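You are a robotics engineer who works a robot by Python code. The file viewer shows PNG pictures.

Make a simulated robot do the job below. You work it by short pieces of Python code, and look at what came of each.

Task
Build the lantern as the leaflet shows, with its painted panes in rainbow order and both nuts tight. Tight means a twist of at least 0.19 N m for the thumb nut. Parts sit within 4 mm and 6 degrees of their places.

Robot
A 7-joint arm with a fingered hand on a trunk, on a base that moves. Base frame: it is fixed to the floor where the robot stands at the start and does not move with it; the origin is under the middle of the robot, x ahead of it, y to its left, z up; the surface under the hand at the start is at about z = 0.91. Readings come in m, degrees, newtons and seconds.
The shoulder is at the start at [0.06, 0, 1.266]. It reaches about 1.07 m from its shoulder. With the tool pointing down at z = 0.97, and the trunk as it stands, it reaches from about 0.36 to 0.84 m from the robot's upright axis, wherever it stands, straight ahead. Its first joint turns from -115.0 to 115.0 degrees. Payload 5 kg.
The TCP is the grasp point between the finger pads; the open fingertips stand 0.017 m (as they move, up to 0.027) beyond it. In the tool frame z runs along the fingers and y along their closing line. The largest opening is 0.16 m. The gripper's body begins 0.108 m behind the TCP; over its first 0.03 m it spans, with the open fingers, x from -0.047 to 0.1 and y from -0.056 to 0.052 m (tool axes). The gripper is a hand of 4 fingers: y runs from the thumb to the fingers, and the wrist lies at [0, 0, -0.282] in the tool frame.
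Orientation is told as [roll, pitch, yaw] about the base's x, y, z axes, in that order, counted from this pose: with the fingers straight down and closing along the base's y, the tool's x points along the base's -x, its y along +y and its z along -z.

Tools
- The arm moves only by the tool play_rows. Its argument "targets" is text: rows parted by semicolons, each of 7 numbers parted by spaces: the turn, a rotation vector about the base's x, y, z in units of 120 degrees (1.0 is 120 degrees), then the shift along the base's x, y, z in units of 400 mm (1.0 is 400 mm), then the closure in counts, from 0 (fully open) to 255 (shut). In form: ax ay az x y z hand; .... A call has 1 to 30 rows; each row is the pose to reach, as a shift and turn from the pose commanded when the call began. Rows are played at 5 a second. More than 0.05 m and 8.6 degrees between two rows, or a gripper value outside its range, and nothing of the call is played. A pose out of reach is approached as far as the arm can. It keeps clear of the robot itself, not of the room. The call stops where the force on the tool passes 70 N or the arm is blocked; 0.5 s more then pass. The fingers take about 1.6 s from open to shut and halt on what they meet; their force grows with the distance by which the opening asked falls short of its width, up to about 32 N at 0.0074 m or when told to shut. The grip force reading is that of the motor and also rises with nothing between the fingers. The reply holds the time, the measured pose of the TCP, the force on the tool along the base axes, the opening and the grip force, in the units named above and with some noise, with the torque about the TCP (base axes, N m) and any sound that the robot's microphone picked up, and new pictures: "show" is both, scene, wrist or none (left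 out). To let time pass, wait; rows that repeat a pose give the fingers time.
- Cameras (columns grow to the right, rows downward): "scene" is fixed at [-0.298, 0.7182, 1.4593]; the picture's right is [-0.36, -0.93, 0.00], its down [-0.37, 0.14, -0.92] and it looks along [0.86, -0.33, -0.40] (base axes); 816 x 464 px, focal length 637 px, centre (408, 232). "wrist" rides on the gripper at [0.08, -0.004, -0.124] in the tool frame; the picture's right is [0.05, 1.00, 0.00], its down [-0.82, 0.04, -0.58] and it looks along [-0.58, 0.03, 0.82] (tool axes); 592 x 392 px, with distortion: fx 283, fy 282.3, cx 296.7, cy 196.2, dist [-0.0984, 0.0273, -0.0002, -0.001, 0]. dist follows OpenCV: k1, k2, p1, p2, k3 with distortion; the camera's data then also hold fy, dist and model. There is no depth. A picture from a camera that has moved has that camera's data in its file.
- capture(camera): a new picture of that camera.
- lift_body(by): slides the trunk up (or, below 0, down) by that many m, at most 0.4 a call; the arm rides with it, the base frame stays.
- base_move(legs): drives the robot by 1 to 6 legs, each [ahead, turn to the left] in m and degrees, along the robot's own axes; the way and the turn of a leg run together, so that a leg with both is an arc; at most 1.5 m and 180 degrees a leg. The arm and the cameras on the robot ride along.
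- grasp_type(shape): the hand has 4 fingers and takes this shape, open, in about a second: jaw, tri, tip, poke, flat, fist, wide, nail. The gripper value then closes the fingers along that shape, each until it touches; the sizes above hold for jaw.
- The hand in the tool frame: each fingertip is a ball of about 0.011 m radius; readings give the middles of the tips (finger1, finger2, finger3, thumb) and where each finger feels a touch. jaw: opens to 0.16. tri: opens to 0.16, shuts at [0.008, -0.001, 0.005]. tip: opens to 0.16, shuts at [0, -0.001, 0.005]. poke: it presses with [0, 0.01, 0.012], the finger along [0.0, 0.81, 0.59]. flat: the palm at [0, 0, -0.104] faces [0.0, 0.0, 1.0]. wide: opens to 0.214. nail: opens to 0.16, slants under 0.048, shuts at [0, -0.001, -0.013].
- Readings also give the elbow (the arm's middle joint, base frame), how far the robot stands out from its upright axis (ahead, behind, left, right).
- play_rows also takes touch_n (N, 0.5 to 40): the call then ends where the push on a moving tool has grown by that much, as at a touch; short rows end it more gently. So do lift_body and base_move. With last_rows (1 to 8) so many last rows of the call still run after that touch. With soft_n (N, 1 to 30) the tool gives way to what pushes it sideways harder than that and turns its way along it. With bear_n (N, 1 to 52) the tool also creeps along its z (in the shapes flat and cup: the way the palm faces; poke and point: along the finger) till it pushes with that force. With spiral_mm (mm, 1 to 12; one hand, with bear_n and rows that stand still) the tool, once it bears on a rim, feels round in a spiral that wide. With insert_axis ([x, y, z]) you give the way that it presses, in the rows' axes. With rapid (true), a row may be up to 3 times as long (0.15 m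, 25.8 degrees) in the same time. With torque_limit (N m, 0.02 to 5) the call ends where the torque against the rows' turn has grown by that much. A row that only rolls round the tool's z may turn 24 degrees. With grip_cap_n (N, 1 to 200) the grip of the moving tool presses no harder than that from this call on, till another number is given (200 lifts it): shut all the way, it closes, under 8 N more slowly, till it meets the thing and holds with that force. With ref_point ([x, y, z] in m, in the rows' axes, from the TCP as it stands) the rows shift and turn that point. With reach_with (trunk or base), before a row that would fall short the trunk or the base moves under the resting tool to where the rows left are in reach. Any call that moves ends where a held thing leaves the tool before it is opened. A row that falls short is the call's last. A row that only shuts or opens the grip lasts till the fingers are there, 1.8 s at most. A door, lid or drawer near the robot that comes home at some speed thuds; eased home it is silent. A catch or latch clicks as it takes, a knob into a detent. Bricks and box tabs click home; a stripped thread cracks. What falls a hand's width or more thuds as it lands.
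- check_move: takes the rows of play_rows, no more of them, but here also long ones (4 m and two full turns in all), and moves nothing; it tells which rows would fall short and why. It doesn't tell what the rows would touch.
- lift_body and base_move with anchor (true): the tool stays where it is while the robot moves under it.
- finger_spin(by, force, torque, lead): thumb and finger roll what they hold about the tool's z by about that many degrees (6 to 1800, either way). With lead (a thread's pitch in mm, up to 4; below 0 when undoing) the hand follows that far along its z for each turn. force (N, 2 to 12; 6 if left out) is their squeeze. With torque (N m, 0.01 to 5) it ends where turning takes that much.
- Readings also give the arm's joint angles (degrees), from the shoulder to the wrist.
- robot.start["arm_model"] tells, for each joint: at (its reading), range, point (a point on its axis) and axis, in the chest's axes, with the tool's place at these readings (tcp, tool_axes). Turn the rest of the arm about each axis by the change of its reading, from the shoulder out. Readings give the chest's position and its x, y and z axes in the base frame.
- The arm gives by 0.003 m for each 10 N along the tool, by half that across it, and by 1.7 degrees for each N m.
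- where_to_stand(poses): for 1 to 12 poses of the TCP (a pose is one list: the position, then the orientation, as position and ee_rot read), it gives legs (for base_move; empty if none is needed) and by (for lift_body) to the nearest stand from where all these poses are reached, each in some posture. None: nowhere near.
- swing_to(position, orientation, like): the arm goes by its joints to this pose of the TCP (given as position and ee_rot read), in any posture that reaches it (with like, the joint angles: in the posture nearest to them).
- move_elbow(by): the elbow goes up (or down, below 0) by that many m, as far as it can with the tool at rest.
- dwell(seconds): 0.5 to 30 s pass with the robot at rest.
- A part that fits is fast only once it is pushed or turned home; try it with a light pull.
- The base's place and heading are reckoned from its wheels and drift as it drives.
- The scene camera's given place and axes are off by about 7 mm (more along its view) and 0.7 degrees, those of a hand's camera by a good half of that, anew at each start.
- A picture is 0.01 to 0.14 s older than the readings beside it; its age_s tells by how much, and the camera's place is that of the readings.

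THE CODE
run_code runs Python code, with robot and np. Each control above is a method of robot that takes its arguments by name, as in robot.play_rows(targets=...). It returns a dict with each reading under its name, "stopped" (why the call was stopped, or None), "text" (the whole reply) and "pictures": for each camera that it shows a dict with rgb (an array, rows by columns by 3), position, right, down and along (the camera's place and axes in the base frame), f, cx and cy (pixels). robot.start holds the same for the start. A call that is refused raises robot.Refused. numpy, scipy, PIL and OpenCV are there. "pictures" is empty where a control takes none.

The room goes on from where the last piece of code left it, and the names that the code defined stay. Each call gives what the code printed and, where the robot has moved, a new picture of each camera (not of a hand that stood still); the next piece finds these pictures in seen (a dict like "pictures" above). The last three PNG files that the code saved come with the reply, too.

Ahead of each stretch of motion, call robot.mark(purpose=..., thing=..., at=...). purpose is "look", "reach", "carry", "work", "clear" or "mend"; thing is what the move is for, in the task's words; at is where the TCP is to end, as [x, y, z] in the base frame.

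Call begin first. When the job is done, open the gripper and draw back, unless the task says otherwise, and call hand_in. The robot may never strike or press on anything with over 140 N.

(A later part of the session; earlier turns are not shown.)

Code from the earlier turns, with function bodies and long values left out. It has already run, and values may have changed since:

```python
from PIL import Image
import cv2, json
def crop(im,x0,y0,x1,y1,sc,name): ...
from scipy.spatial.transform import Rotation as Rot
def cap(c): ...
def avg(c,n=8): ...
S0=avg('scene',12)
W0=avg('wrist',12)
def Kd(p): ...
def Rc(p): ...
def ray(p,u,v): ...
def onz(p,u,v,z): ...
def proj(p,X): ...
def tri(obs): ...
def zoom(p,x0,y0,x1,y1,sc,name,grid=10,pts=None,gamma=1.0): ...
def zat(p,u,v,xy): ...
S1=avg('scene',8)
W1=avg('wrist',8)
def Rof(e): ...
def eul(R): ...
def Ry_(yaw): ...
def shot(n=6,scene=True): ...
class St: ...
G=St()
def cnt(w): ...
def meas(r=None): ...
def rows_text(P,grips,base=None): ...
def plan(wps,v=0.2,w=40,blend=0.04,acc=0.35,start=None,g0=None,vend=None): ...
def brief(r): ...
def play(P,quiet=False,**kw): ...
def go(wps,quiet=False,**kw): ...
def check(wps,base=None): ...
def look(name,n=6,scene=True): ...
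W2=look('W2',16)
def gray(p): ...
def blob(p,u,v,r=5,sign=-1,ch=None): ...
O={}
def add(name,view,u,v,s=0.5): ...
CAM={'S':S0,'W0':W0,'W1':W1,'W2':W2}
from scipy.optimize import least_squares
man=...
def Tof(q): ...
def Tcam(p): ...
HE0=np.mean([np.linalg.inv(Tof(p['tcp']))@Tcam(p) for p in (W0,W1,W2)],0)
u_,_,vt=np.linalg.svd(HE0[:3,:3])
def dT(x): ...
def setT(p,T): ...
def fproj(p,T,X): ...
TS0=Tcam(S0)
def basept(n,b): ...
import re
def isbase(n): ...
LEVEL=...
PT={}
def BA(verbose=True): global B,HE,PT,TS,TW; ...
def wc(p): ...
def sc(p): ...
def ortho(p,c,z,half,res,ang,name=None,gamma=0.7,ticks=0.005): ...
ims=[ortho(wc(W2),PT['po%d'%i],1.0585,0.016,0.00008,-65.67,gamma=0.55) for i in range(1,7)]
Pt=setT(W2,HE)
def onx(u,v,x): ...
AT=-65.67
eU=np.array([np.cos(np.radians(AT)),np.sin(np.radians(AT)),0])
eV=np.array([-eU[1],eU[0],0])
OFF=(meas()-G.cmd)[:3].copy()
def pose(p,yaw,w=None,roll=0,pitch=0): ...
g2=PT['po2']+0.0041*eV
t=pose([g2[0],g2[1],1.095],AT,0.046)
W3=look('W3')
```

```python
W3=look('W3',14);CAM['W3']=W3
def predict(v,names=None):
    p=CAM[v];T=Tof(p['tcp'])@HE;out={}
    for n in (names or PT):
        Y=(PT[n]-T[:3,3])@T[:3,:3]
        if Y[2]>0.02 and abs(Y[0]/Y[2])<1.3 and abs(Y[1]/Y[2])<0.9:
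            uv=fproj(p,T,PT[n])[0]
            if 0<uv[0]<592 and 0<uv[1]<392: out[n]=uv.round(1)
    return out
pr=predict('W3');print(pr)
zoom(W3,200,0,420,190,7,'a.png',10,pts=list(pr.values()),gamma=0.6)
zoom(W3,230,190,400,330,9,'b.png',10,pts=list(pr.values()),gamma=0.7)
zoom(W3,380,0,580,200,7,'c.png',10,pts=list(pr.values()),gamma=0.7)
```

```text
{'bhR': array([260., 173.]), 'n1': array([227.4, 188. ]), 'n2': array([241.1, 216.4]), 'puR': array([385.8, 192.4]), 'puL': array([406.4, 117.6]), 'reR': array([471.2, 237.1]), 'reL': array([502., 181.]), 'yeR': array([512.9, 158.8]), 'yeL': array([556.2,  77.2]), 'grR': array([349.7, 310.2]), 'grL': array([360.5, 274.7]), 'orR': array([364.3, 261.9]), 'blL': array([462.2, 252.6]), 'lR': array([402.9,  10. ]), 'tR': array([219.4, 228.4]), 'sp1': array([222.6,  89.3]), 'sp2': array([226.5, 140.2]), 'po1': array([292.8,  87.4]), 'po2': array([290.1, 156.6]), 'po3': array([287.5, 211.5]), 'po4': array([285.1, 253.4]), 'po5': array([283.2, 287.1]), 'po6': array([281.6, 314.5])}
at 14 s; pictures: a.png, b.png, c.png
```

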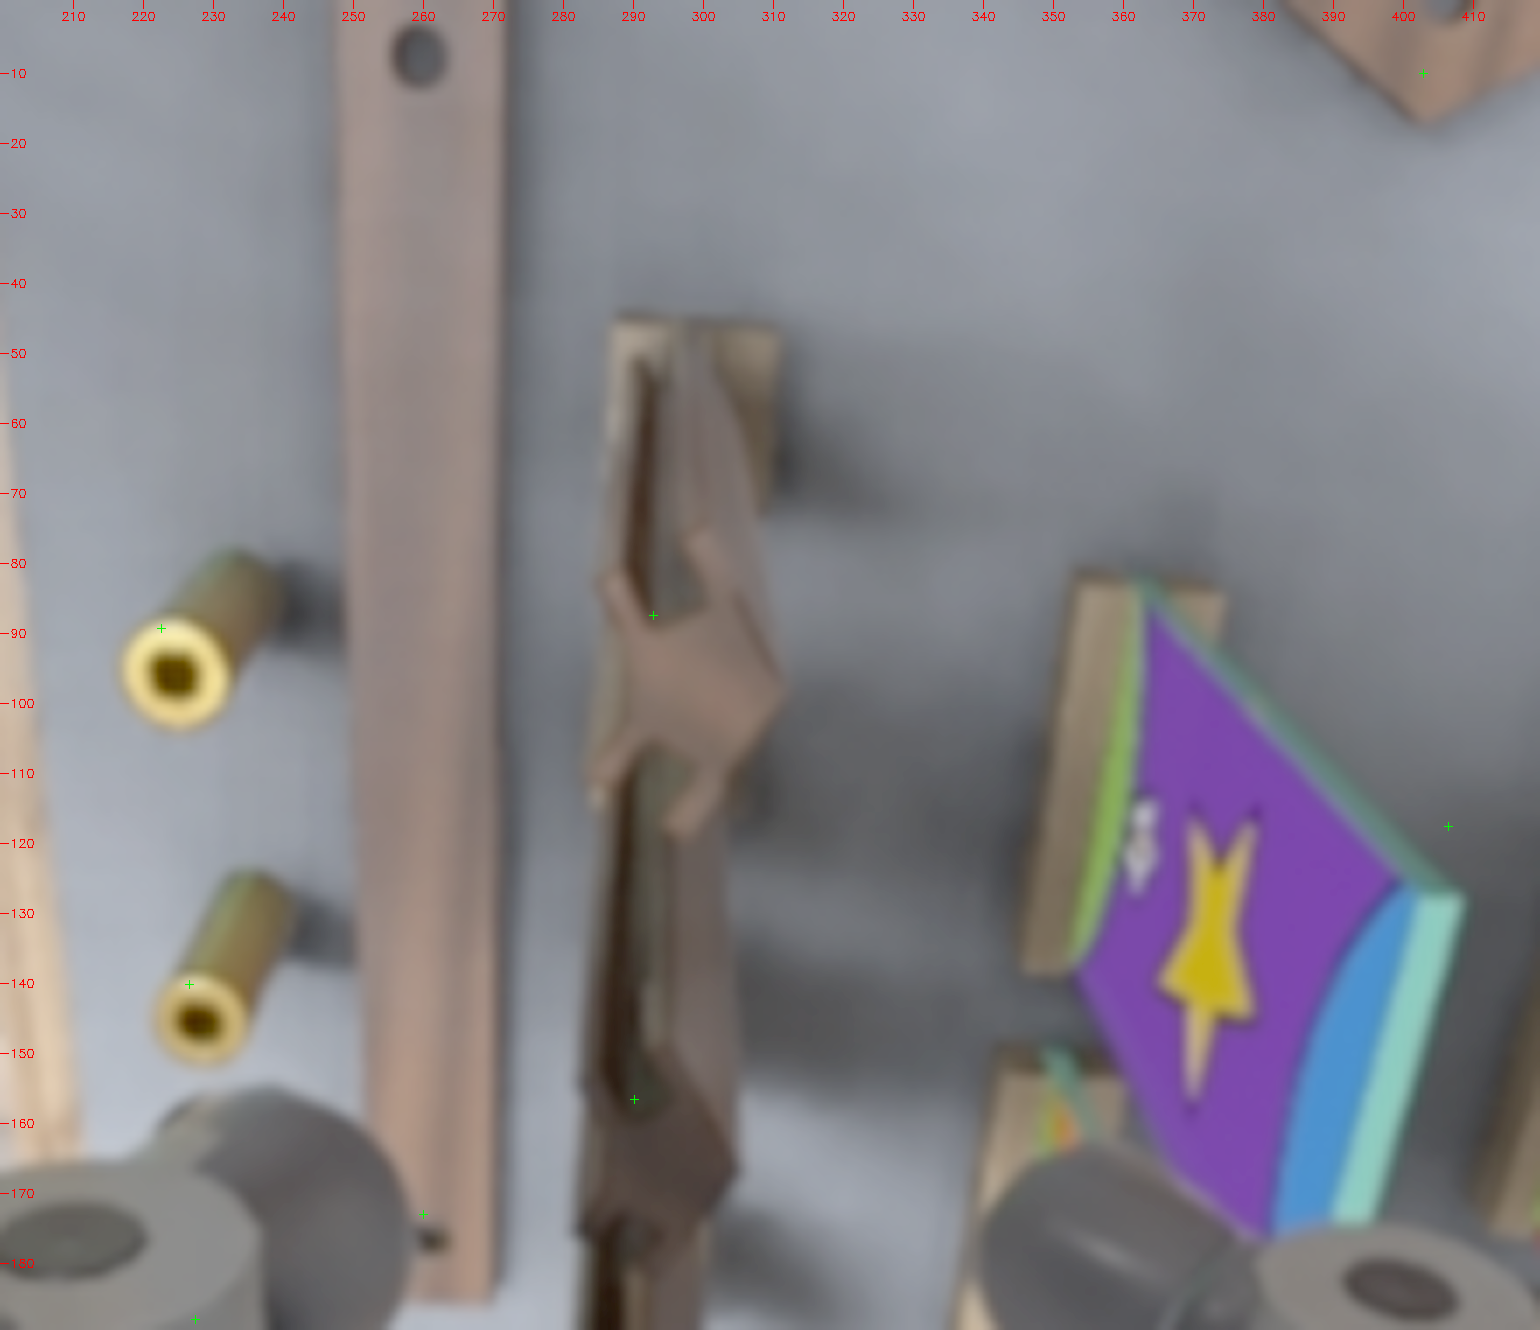

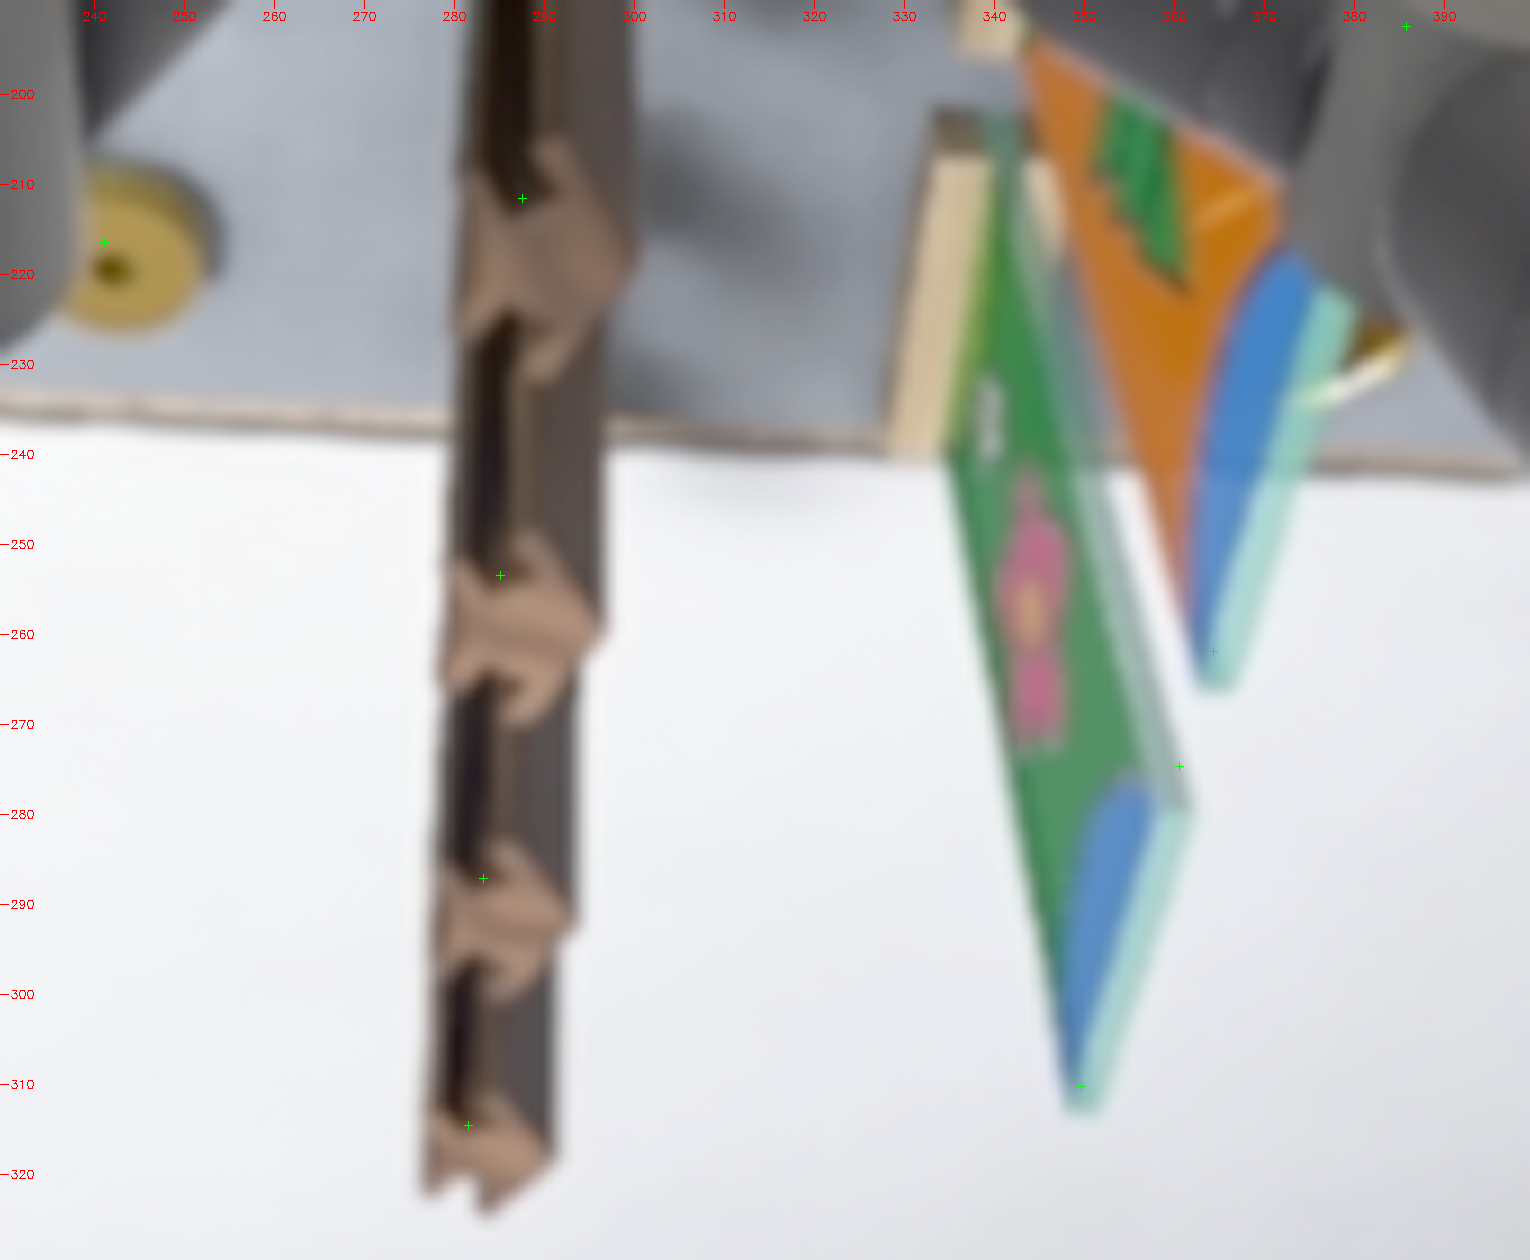

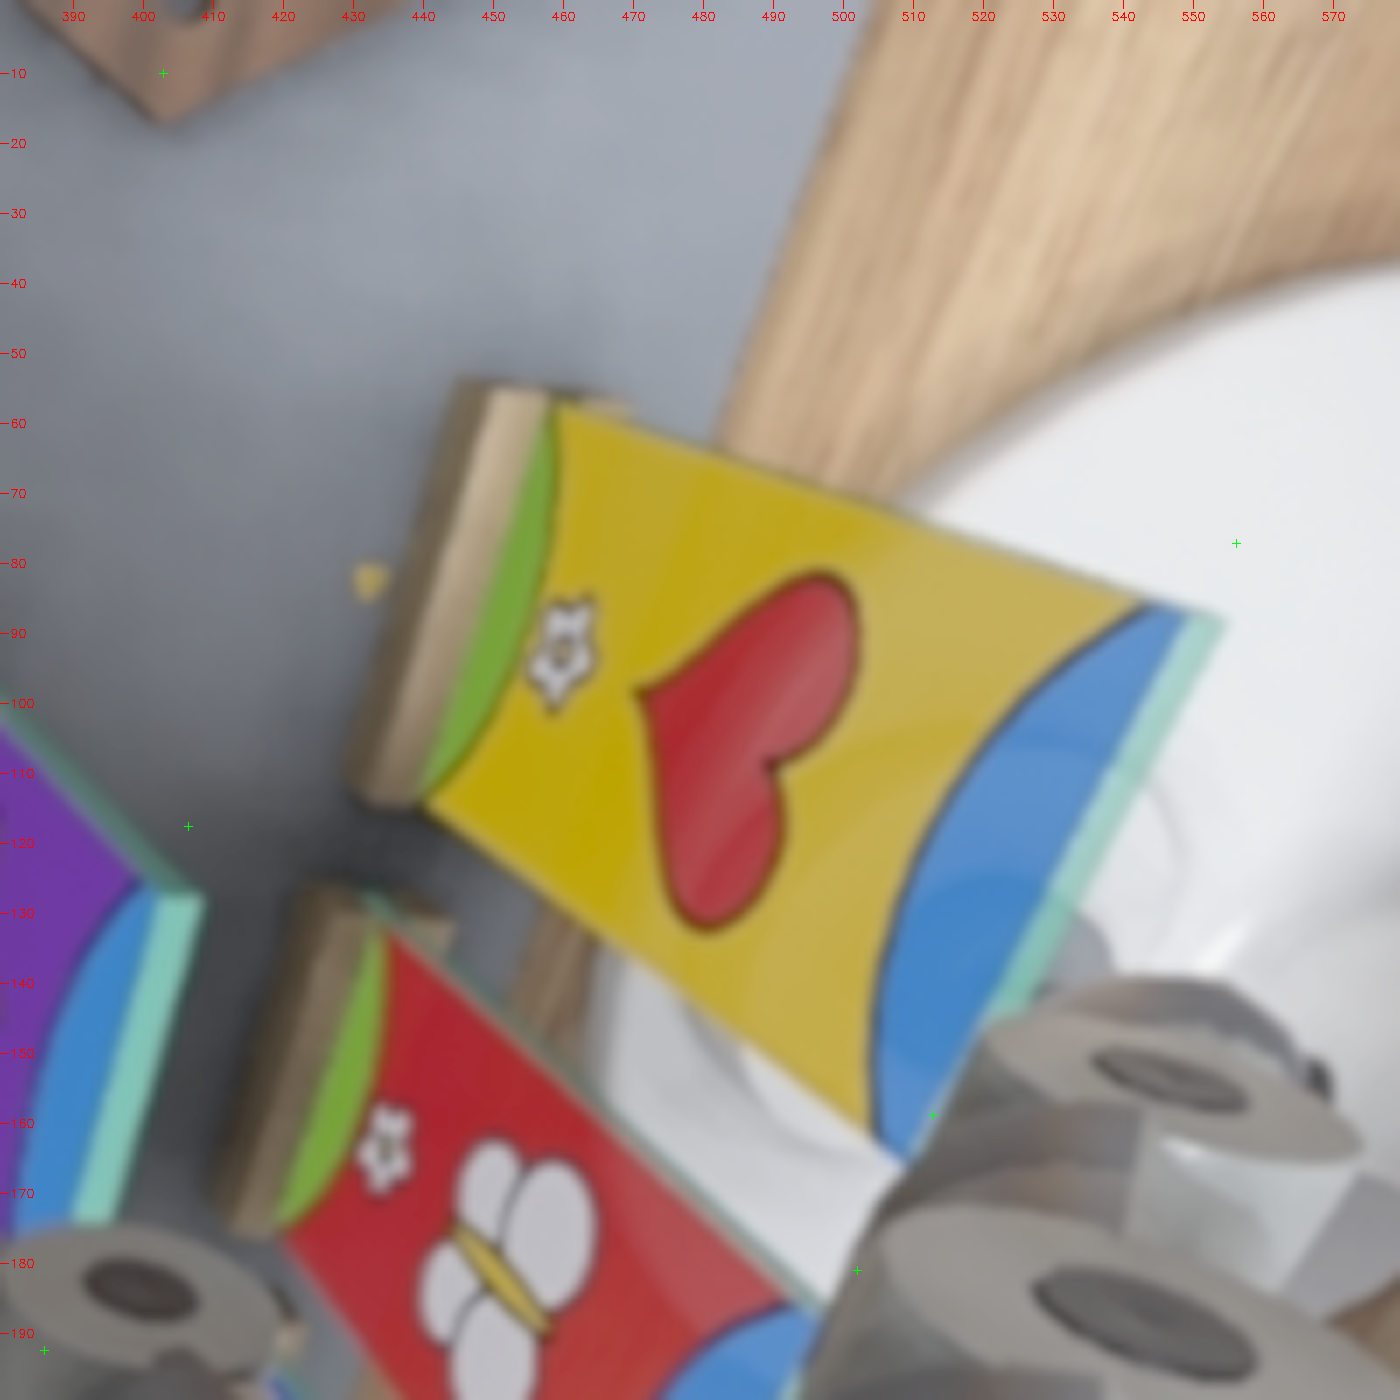

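```python
for n,u,v,r_ in [('bhL',259.5,7.5,6),('sp1',224.5,96,5),('sp2',227.8,145.5,4),('n2',242,219.5,4)]: add(n,'W3',*blob(W3,u,v,r_),0.3)
for n,u,v,r_ in [('sp1',305,11.5,5),('sp2',251,8,5)]: add(n,'W2',*blob(W2,u,v,r_),0.3)
for n,(u,v) in {'bhR':(260.7,176.7),'puL':(405.8,127.3),'yeL':(552.3,87.3),'grR':(349.8,313),'grL':(360.3,279),'orR':(364.6,266.3),'lR':(403,17.3)}.items(): add(n,'W3',u,v,0.5)
for i,(a,b) in enumerate(zip([(341,126),(282,122.5),(222.5,119),(165.5,116.3),(109,113.7),(54.3,112)],[(312.3,98),(305.5,166.5),(300.7,218.7),(297,259.7),(294,292.3),(291.5,318.3)])):
    add('pr%d'%(i+1),'W2',*a,0.5 if i not in(1,2) else 1);add('pr%d'%(i+1),'W3',*b,0.5)
LEVEL[-1]+=['pr%d'%i for i in range(1,7)]
BA(2)
```

```text
cost 34.680874350951775 360
scene [-3.5  0.2 19.6] [ 0.17 -0.02  0.05]
he [-3.  -2.9 -2.9] [0.4  0.09 0.04] sd [0.4 2.6 3.6] [0.08 0.08 0.08]
drift [ 9.14213467e-05 -7.91768933e-04 -2.69722354e-03]
base [  0.3789   0.6628   0.9204 -62.5527   0.0711   0.1038   0.0889   1.1286] [0.0008 0.0007 0.0044 0.0989 0.0002 0.0004 0.0004 0.0044]
s0 [0.4116 0.5998 0.9204] {'S': array([-0.,  0.]), 'W0': array([ 0., -0.]), 'W1': array([ 0., -0.])}
s60 [0.4499 0.6597 0.9204] {'S': array([ 0. , -0.1]), 'W1': array([0.2, 0. ])}
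s120 [0.4171 0.7228 0.9204] {'S': array([-0.1,  0. ]), 'W0': array([-0.1,  0.1]), 'W1': array([ 0.2, -0. ])}
s180 [0.3461 0.7259 0.9204] {'S': array([ 0.1, -0.2]), 'W1': array([-0.1,  0.1])}
s300 [0.3406 0.6029 0.9204] {'S': array([-0.1,  0. ]), 'W0': array([-0.1,  0. ]), 'W1': array([-0., -0.])}
s240 [0.3079 0.666  0.9204] {'W0': array([ 0.1, -0.1]), 'W1': array([0.1, 0. ])}
lhR [0.5989 0.2965 0.9301] {'S': array([-0.1,  0.1]), 'W0': array([ 0. , -0.1]), 'W2': array([-0.1,  0. ])}
lhL [0.5267 0.4595 0.9302] {'S': array([0., 0.]), 'W0': array([-0.1,  0. ]), 'W1': array([ 0.1, -0.2]), 'W2': array([-0.1,  0.1])}
bhL [0.4882 0.229  0.9233] {'S': array([-0.1, -0.2]), 'W0': array([ 0.1, -0.1]), 'W2': array([-0.2, -0.2]), 'W3': array([ 0.2, -0.2])}
bhR [0.5619 0.0662 0.9233] {'W2': array([ 0.1, -0.1]), 'W3': array([0.3, 0.4])}
n1 [0.534  0.029  0.9259] {'S': array([ 0. , -0.1]), 'W0': array([ 0., -0.])}
n2 [ 0.5657 -0.0056  0.9259] {'S': array([-0.1,  0. ]), 'W0': array([ 0. , -0.1]), 'W2': array([ 0., -0.]), 'W3': array([0.1, 0.2])}
puR [0.637  0.1643 1.0426] {'W2': array([-0. , -0.1]), 'S': array([-0.2, -0.2])}
puL [0.613  0.218  1.0427] {'W2': array([-0.3,  0.3]), 'S': array([0.2, 0.6]), 'W3': array([-0.1, -0.2])}
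reR [0.7366 0.162  1.0426] {'W2': array([-0. , -0.2]), 'S': array([-0.2, -0.4])}
reL [0.7127 0.2159 1.0426] {'W2': array([-0.,  0.]), 'S': array([0. , 0.2])}
yeR [0.7043 0.2333 1.0426] {'W2': array([-0.1, -0.2]), 'S': array([-0.3, -0.4]), 'W0': array([-0. , -0.1])}
yeL [0.6809 0.2865 1.0426] {'W2': array([ 0.1, -0.3]), 'S': array([0.2, 0.5]), 'W0': array([0.1, 0.5]), 'W3': array([0.1, 0. ])}
grR [0.7002 0.0218 1.0426] {'W2': array([ 0. , -0.3]), 'S': array([-0.5, -0.4]), 'W0': array([0.2, 0.3]), 'W3': array([-0.1,  0.1])}
grL [0.6756 0.0763 1.0427] {'W2': array([-0.2,  0.1]), 'S': array([0.1, 0.3]), 'W3': array([ 0. , -0.2])}
orR [0.6684 0.093  1.0426] {'S': array([-0.3, -0.3]), 'W2': array([-0. ,  0.2]), 'W3': array([-0.2, -0. ])}
blL [0.7443 0.1441 1.0426] {'S': array([0.6, 0.1]), 'W2': array([0.2, 0.3])}
lR [0.6052 0.2831 0.9299] {'S': array([-0.2, -0.5]), 'W0': array([-0.2,  0.1]), 'W2': array([0.5, 0.1]), 'W3': array([-0.1,  0.1])}
lnR [0.5012 0.2943 0.9298] {'S': array([ 0.3, -0.4]), 'W0': array([-0.5,  0.6]), 'W2': array([1.1, 0. ])}
lnL [0.4591 0.3884 0.9301] {'S': array([-0.3,  1. ]), 'W0': array([-0.8,  0.1]), 'W2': array([0.2, 0.2])}
lL [0.5204 0.4728 0.9299] {'S': array([0.4, 0.6]), 'W0': array([0.3, 0.2]), 'W2': array([ 0.2, -0.1]), 'W1': array([-0.7,  1. ])}
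lfL [0.6223 0.4623 0.93  ] {'S': array([-0. , -0.4]), 'W0': array([ 0.2, -0.4]), 'W1': array([-0.2,  0.1])}
lfR [0.6657 0.3671 0.93  ] {'S': array([0.1, 0. ]), 'W0': array([0.1, 0.1]), 'W2': array([0., 0.])}
c0 [0.4267 0.5707 0.9204] {'S': array([ 0.5, -0.1]), 'W1': array([-0.4, -0.3])}
c60 [0.4826 0.6582 0.9204] {'S': array([ 0.2, -0.1]), 'W1': array([-0.1,  0.3])}
c120 [0.4347 0.7503 0.9204] {'S': array([-0. ,  0.8]), 'W1': array([-0.2,  0. ]), 'W0': array([-0.3,  0. ])}
c180 [0.331  0.755  0.9204] {'W1': array([ 0.4, -0.1])}
c240 [0.2752 0.6675 0.9204] {'W1': array([-0.5,  0.3])}
c300 [0.323  0.5754 0.9204] {'S': array([-0.1, -0.1]), 'W1': array([-0.2, -0. ]), 'W0': array([0.3, 0.7])}
tN [0.3447 0.4003 0.9104] {'S': array([0.4, 0.5]), 'W0': array([ 0.7, -0.1]), 'W1': array([-1. ,  0.5])}
tF [0.6087 0.5183 0.9104] {'S': array([-0.3, -0.2]), 'W0': array([-0.,  0.]), 'W2': array([-0.1, -0.4])}
tR [ 0.548  -0.0543  0.9105] {'S': array([0.7, 0.3]), 'W0': array([0.4, 0.3])}
r0 [0.4198 0.584  0.9204] {'S': array([0.3, 0.1]), 'W0': array([-0.4, -0.3]), 'W1': array([-0. , -0.2])}
r180 [0.3379 0.7417 0.9204] {'W1': array([-0.1, -0.6])}
rt0 [0.4198 0.584  1.1286] {'S': array([-0.3, -0.1])}
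rt180 [0.3379 0.7417 1.1286] {'S': array([0.1, 0.1])}
sp1 [0.4918 0.1515 0.9586] {'S': array([0.4, 0.3]), 'W2': array([0. , 0.1]), 'W3': array([-0.1,  0. ])}
sp2 [0.512  0.1061 0.9586] {'S': array([0.6, 0.2]), 'W2': array([0.1, 0.1]), 'W3': array([-0.1,  0.1])}
po1 [0.5371 0.2036 1.0589] {'W2': array([0.1, 0.2]), 'S': array([0.6, 0. ])}
po2 [0.5551 0.1648 1.0589] {'W2': array([-0. , -0.1]), 'S': array([-0.1,  0. ])}
po3 [0.5733 0.1247 1.0589] {'W2': array([-0.1, -0. ]), 'S': array([-0.1,  0.3])}
po4 [0.5908 0.0852 1.0589] {'W2': array([-0.2, -0.1]), 'S': array([-0.6,  0.4]), 'W0': array([-0. , -0.1])}
po5 [0.6087 0.045  1.0589] {'W2': array([0.2, 0. ]), 'S': array([-0.3,  0.3]), 'W0': array([-0.6,  0.4])}
po6 [0.6267 0.0044 1.0589] {'W2': array([ 0.2, -0. ]), 'S': array([-0.2,  0.3]), 'W0': array([-0.6,  0.6])}
pr1 [0.5458 0.2089 1.0589] {'W2': array([-0.2,  0.2]), 'W3': array([-0.1, -0.2])}
pr2 [0.5637 0.1683 1.0589] {'W2': array([ 0.1, -0.5]), 'W3': array([0.1, 0. ])}
pr3 [0.5816 0.1282 1.0589] {'W2': array([ 0.8, -0.3]), 'W3': array([0. , 0.2])}
pr4 [0.5995 0.0883 1.0589] {'W2': array([-0. , -0.1]), 'W3': array([ 0.1, -0. ])}
pr5 [0.6174 0.0479 1.0589] {'W2': array([-0.1,  0.1]), 'W3': array([-0.1, -0.1])}
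pr6 [0.6354 0.0077 1.0589] {'W2': array([ 0., -0.]), 'W3': array([0., 0.])}
at 14 s; pictures: none, as the robot has not moved
```

```python
print(HE.round(4))
def ball_outline(p,T,c,r=0.011,n=24):
    o=T[:3,3];d=c-o;L_=np.linalg.norm(d);d/=L_;a=np.cross(d,[0.3,0.2,1]);a/=np.linalg.norm(a);b=np.cross(d,a)
    t=np.linspace(0,2*np.pi,n,endpoint=False)[:,None];rr=r*np.sqrt(1-(r/L_)**2)
    return fproj(p,T,c-d*r*r/L_+rr*(np.cos(t)*a+np.sin(t)*b))
tp=W3['tips']
zoom(W3,170,140,430,260,6,'a.png',10,pts=np.vstack([ball_outline(W3,HE,tp[i]) for i in (1,3)]),gamma=0.6)
Tt=Tof(W1['tcp']);tp2=np.array([[0.0298, 0.1199, -0.0108], [0.0012, 0.0894, 0.0059], [-0.0303, 0.12, -0.0104], [-0.0002, -0.0927, 0.0029]])
tp1=np.array([[0.03,0.09,0.0063],[0,0.09,0.0063],[-0.03,0.09,0.0063],[0,-0.0918,0.0045]])
zoom(S1,170,270,410,464,6,'b.png',10,pts=np.vstack([ball_outline(S1,TS,Tt[:3,:3]@c+Tt[:3,3]) for c in tp1]),gamma=0.7)
Tt=Tof(W3['tcp'])
zoom(W3['S'],450,90,600,230,9,'c.png',10,pts=np.vstack([ball_outline(S1,TS,Tt[:3,:3]@c+Tt[:3,3],n=12) for c in tp]),gamma=0.7)
```

```text
[[ 5.320e-02 -8.199e-01 -5.700e-01  8.400e-02]
 [ 9.986e-01  4.390e-02  3.010e-02 -6.400e-03]
 [ 4.000e-04 -5.708e-01  8.211e-01 -1.260e-01]
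 [ 0.000e+00  0.000e+00  0.000e+00  1.000e+00]]
at 14 s; pictures: a.png, b.png, c.png
```

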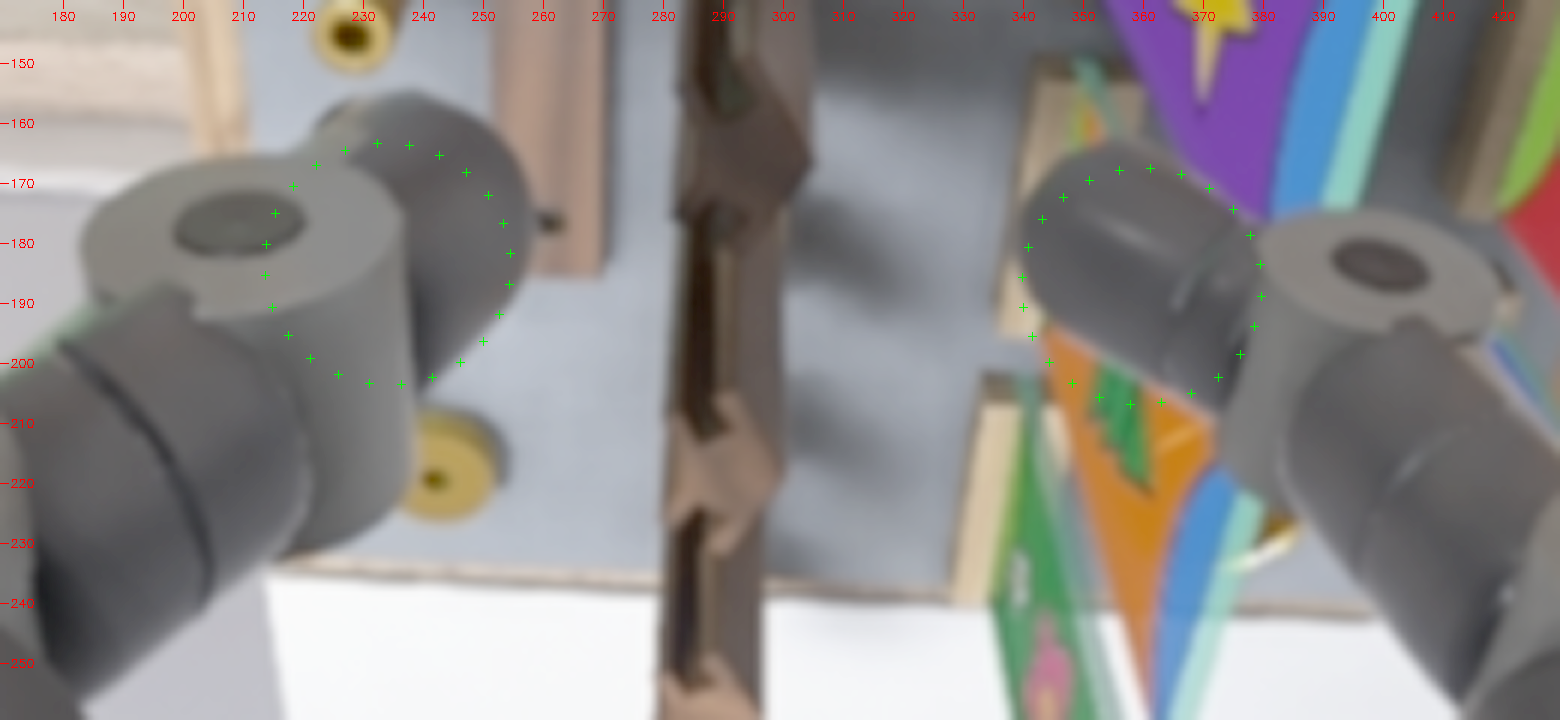

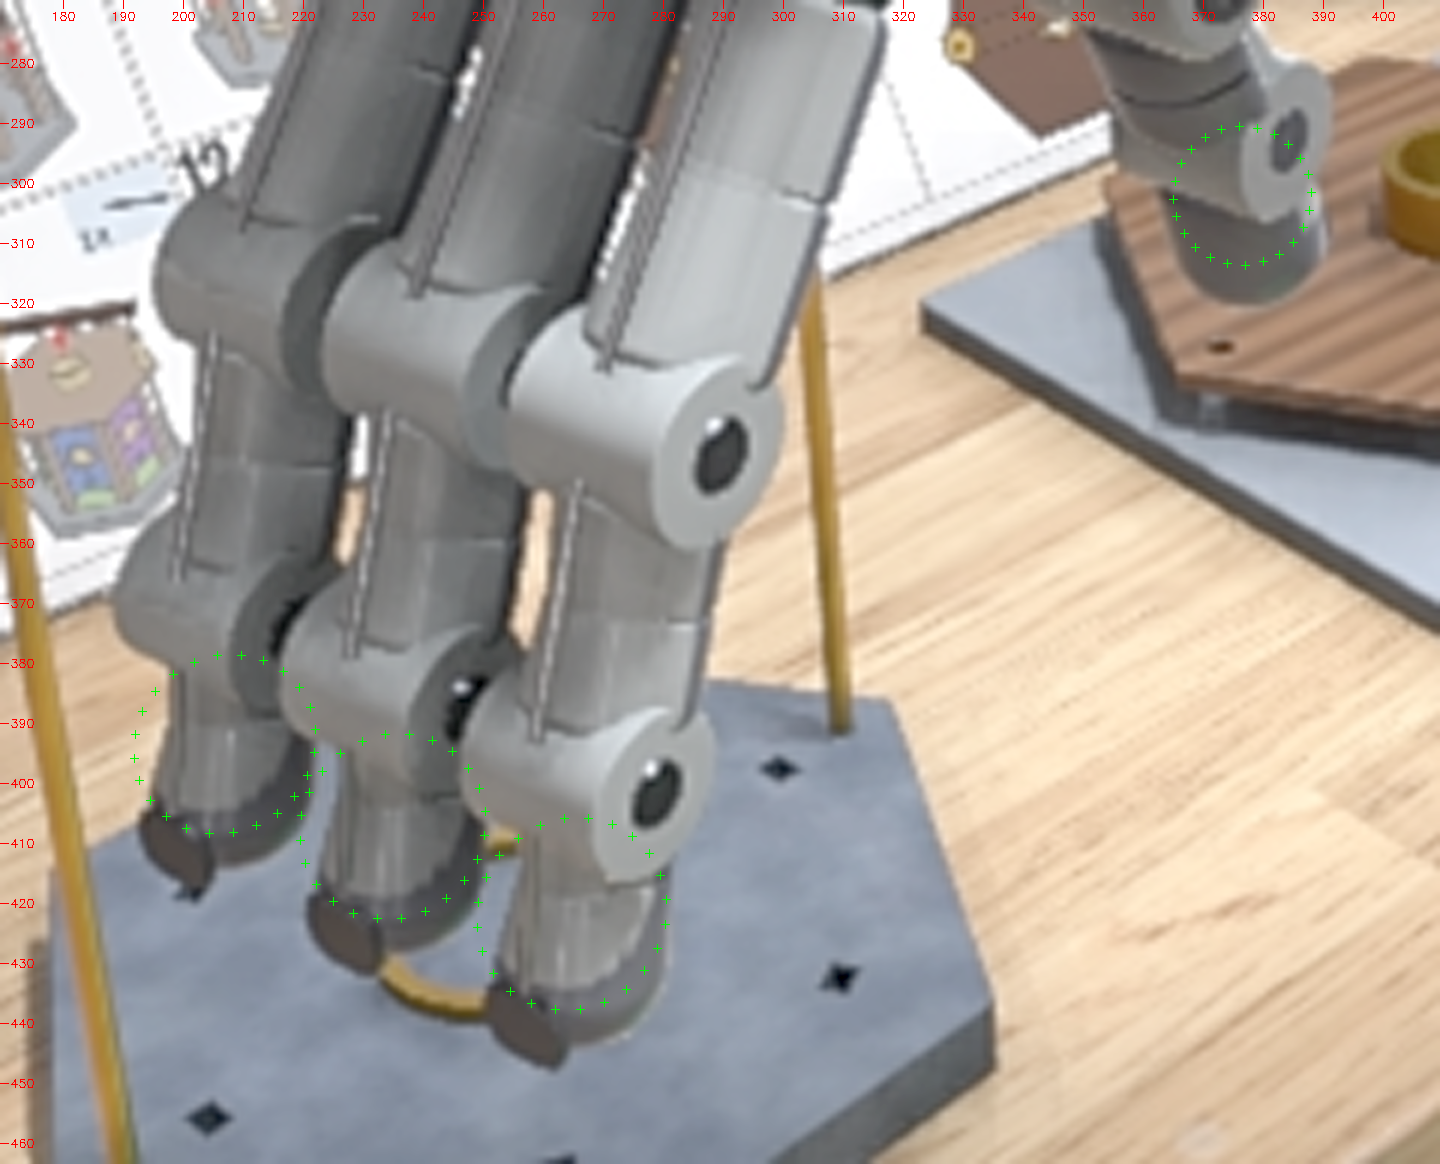

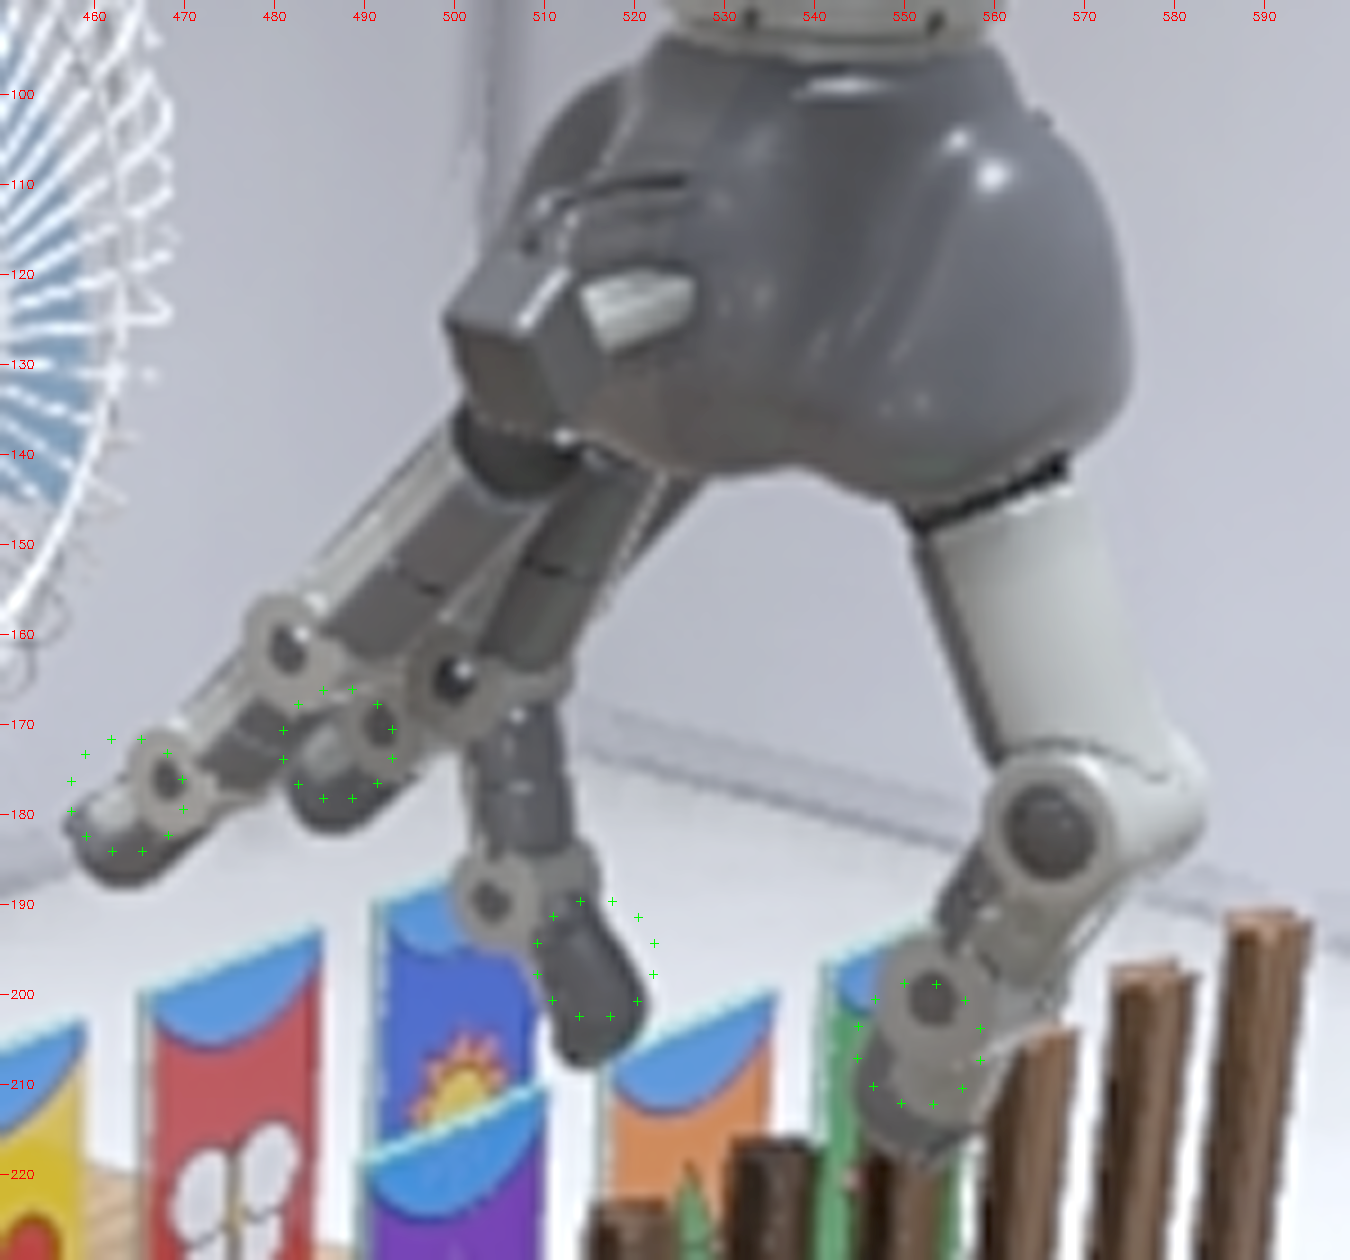

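```python
HEZ=-0.130
def BA(verbose=True):
    global HE,TS,B,PT,TW
    free=[n for n in O if not isbase(n)];views=[v for v in CAM if v!='S']
    X0=[]
    for n in free:
        if n in PT: X0.append(PT[n])
        elif len(O[n])>1: X0.append(tri([(sc(S0) if v=='S' else wc(CAM[v]),*o[:2]) for v,o in O[n].items()])[0])
        else: (v,o),=O[n].items();X0.append(onz(CAM[v],o[0],o[1],0.915))
    x0=np.r_[np.zeros(15),B,np.zeros(6*len(views)),np.ravel(X0)]
    def unpack(x):
        he=HE0@dT(x[6:12]);T={'S':TS0@dT(x[:6])}
        for i,v in enumerate(views):
            T[v]=Tof(CAM[v]['tcp'])@dT(x[23+6*i:29+6*i])@he
            if v=='W0': T[v]=dT([x[12],x[13],0,0,0,x[14]])@T[v]
        P=dict(zip(free,x[23+6*len(views):].reshape(-1,3)))
        for n in O:
            if isbase(n): P[n]=basept(n,x[15:23])
        return he,T,P
    byv={v:[(n,O[n][v]) for n in O if v in O[n]] for v in CAM}
    def res(x):
        he,T,P=unpack(x);r=[x[:3]/0.015,x[3:6]/0.012,x[6:9]/0.005,x[9:12]/0.007,x[12:14]/0.01,[x[14]/0.02],[(he[2,3]-HEZ)/0.0002]]
        r.append((x[23:23+6*len(views)].reshape(-1,6)/np.array([3e-4]*3+[1.2e-3]*3)).ravel())
        for v,l in byv.items():
            if l:
                o=np.array([a[1] for a in l]);r.append(((fproj(CAM[v],T[v],np.array([P[a[0]] for a in l]))-o[:,:2])/o[:,2:3]).ravel())
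        for g in LEVEL:
            z=np.array([P[n][2] for n in g if n in P]);r.append((z-z.mean())/0.0003)
        return np.concatenate(r)
    s=least_squares(res,x0,loss='soft_l1',f_scale=1.5,x_scale='jac');x=s.x
    HE,TW,PT=unpack(x);TS=TW['S'];B=x[15:23]
    sd=np.sqrt(np.diag(np.linalg.pinv(s.jac.T@s.jac)))
    if verbose:
        print('cost',round(s.cost,1),len(s.fun));print('he',HE[:3,3].round(4),np.degrees(x[9:12]).round(2),'sd',(sd[6:9]*1e3).round(1),np.degrees(sd[9:12]).round(2));print('base',B.round(4),sd[15:23].round(4))
        for i,v in enumerate(views): print(v,(x[23+6*i:26+6*i]*1e3).round(2),np.degrees(x[26+6*i:29+6*i]).round(2),end=';')
        print()
        for n in O:
            e={v:(fproj(CAM[v],TW[v],PT[n])[0]-o[:2]).round(1) for v,o in O[n].items()}
            if verbose>1 or max(np.abs(a).max() for a in e.values())>1.2: print(n,PT[n].round(4),e)
BA()
def bw(v): return setT(CAM[v],TW[v])
ZP=PT['pr1'][2];ZT=PT['tN'][2];print(ZP,ZT,[PT['pr%d'%i].round(4) for i in range(1,7)])
ims=[ortho(bw('W3'),PT['pr%d'%i],ZP,0.02,0.00008,AT,gamma=0.55) for i in (1,2,3)]
ims2=[ortho(bw('W3'),PT['pr1'],ZT+0.012,0.02,0.00008,AT,gamma=0.55),ortho(bw('W2'),PT['pr1'],ZT+0.012,0.02,0.00008,AT,gamma=0.55),ortho(bw('W2'),PT['pr3'],ZT+0.012,0.02,0.00008,AT,gamma=0.55)]
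Image.fromarray(np.vstack([np.hstack(ims),np.hstack(ims2)])).save('a.png')
Pt=setT(W2,HE)
for n,u,v,x in [('th PIP 46',131.5,219.5,.015),('th DIP 46',209.5,176.7,.013),('f2 PIP 46',454.3,235.7,.012),('f2 DIP 46',399.5,183.7,.011)]: print(n,onx(u,v,x))
S3=sc(W3['S']);w3=bw('W3');Ti=np.linalg.inv(Tof(W3['tcp']))
for n,a,b in [('thPIP',(131.5,219.5),(566.3,182)),('thDIP',(209.5,176.7),(553.3,200.3)),('f2PIP',(454.3,235.7),(500,165.5)),('f2DIP',(399.5,183.7),(504,189.7)),('f1PIP',(543,188.5),(481.7,162)),('f1DIP',(546.5,153.7),(468,176))]:
    X,e=tri([(w3,*a),(S3,*b)]);print(n,(Ti@np.r_[X,1])[:3].round(4),e)
```

```text
cost 34.3 361
he [ 0.084  -0.0064 -0.13  ] [0.4  0.09 0.04] sd [0.4 0.4 0.3] [0.08 0.08 0.08]
base [  0.3788   0.6628   0.9244 -62.552    0.0711   0.1038   0.0889   1.1326] [0.0008 0.0006 0.0007 0.0987 0.0002 0.0004 0.0004 0.0009]
W0 [-0.   -0.    0.02] [0.01 0.   0.  ];W1 [ 0.    0.01 -0.04] [ 0.01  0.01 -0.04];W2 [-0.   -0.02  0.08] [-0.02  0.01  0.04];W3 [ 0.01 -0.   -0.06] [-0.01 -0.02  0.  ];
1.062940660631805 0.9144302484232797 [array([0.5458, 0.2089, 1.0629]), array([0.5637, 0.1683, 1.0629]), array([0.5816, 0.1282, 1.0629]), array([0.5995, 0.0883, 1.0629]), array([0.6174, 0.0479, 1.0629]), array([0.6354, 0.0077, 1.0629])]
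th PIP 46 [ 0.015  -0.0648 -0.0507]
th DIP 46 [ 0.013  -0.0445 -0.0145]
f2 PIP 46 [ 0.012   0.0605 -0.0491]
f2 DIP 46 [ 0.011   0.0499 -0.0096]
thPIP [ 0.0141 -0.0656 -0.0497] [array([-0.1,  0.2]), array([-0.,  0.])]
thDIP [ 0.0123 -0.045  -0.014 ] [array([-0.5,  0.6]), array([-0.2,  0.1])]
f2PIP [ 0.0104  0.0618 -0.0474] [array([-0.4,  0.1]), array([-0.1, -0. ])]
f2DIP [ 0.0097  0.051  -0.0074] [array([ 0.1, -0. ]), array([0., 0.])]
f1PIP [ 0.0408  0.0769 -0.0571] [array([-1. , -0.1]), array([-0.1, -0.1])]
f1DIP [ 0.0401  0.1043 -0.0261] [array([0.6, 0. ]), array([0.1, 0.1])]
at 14 s; pictures: a.png
```

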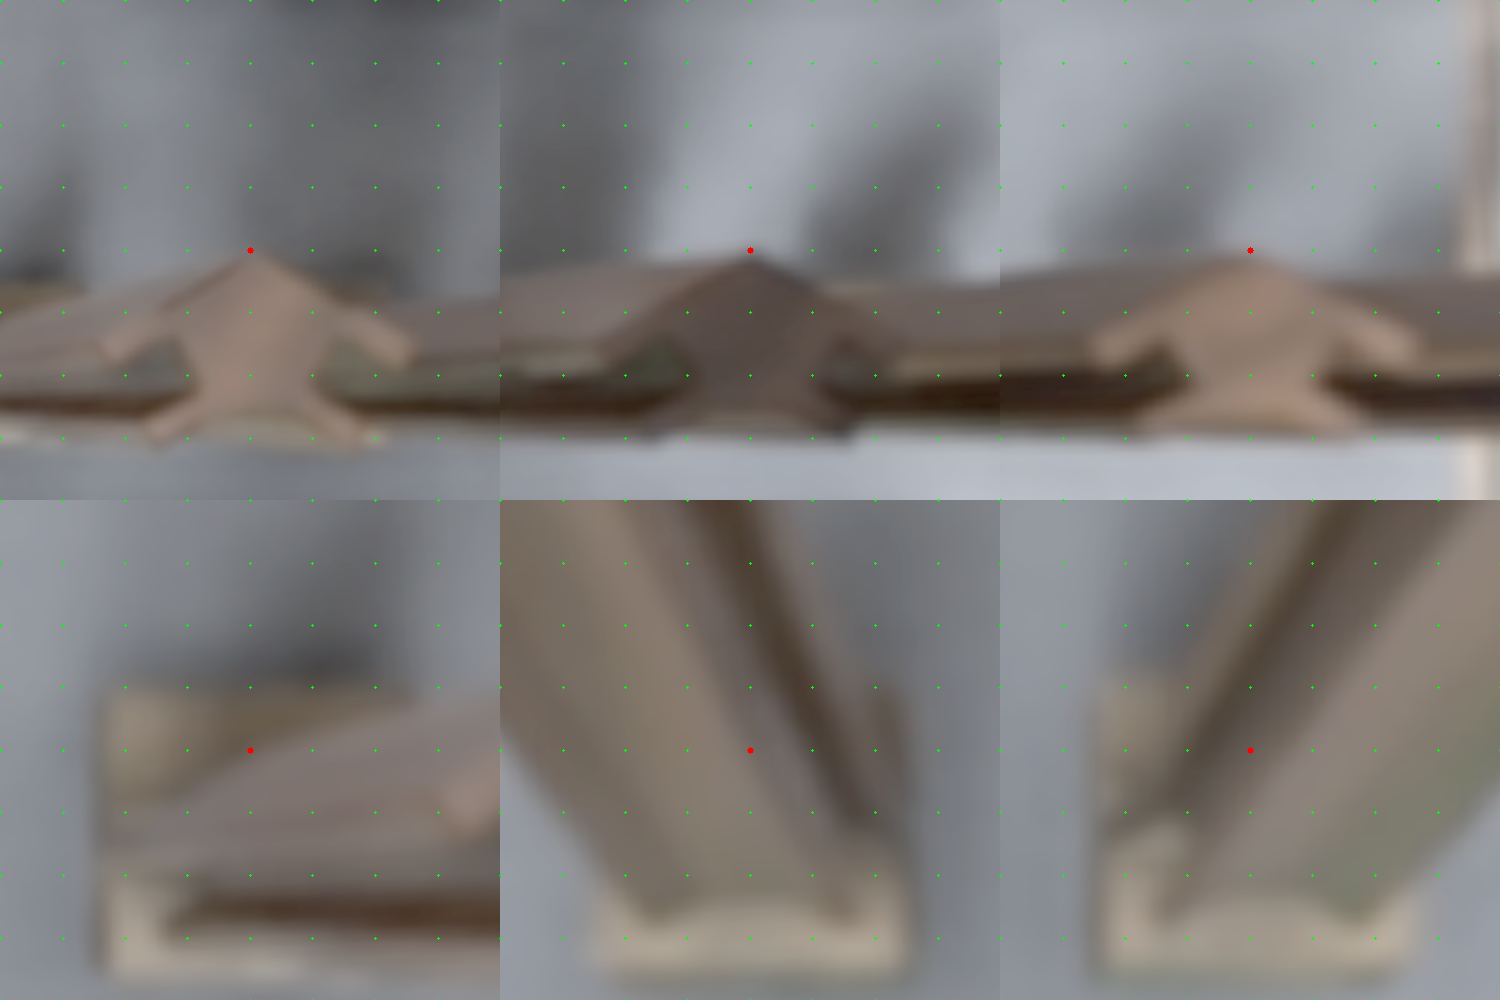

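```python
def off(): return (meas()-G.cmd)
def Q(p,yaw,w=None,roll=0,pitch=0,o=None):
    o=off() if o is None else o
    q=list(np.r_[np.array(p,float),roll,pitch,yaw]-o)
    return q if w is None else q+[cnt(w)]
def shut(c=255,n=1,**kw):
    return play([list(G.cmd)+[c]]*n,**kw)
g=PT['pr2']-0.0055*eV;g[2]=1.059
robot.mark(purpose='reach',thing='post',at=list(g))
r=go([Q(g,AT,0.030)],v=0.08)
W4=look('W4')
zoom(W4,200,90,400,260,6,'a.png',10,gamma=0.6,pts=fproj(W4,Tof(W4['tcp'])@HE,np.array([PT['pr1'],PT['pr2'],PT['pr3']])))
print(g)
```

```text
time 15.1 | position [0.5575, 0.1663, 1.0597] | ee_rot [-0.4, 0.3, -65.9] | force [-0.1, -0.5, 0.1] | torque [-0.02, -0.01, -0.01] | grip_width 0.0296 | finger_force 0.1 | stop None
    fingertips: [[0.0302, 0.1179, -0.0087], [-0.0006, 0.0237, 0.0061], [-0.0301, 0.1242, -0.0146], [0.0, -0.0275, 0.0034]]
    joint angles: [6.9, 21.2, -28.1, 121.3, 2.7, 48.0, -45.3]
    joints allow a turn about the tool's z of: [320.0, -170.0]
    meas-cmd [-0.96 -0.84  1.5  -0.2   0.2   0.04]
[0.5586399 0.1660724 1.059    ]
at 15 s; pictures: scene, wrist, a.png
```

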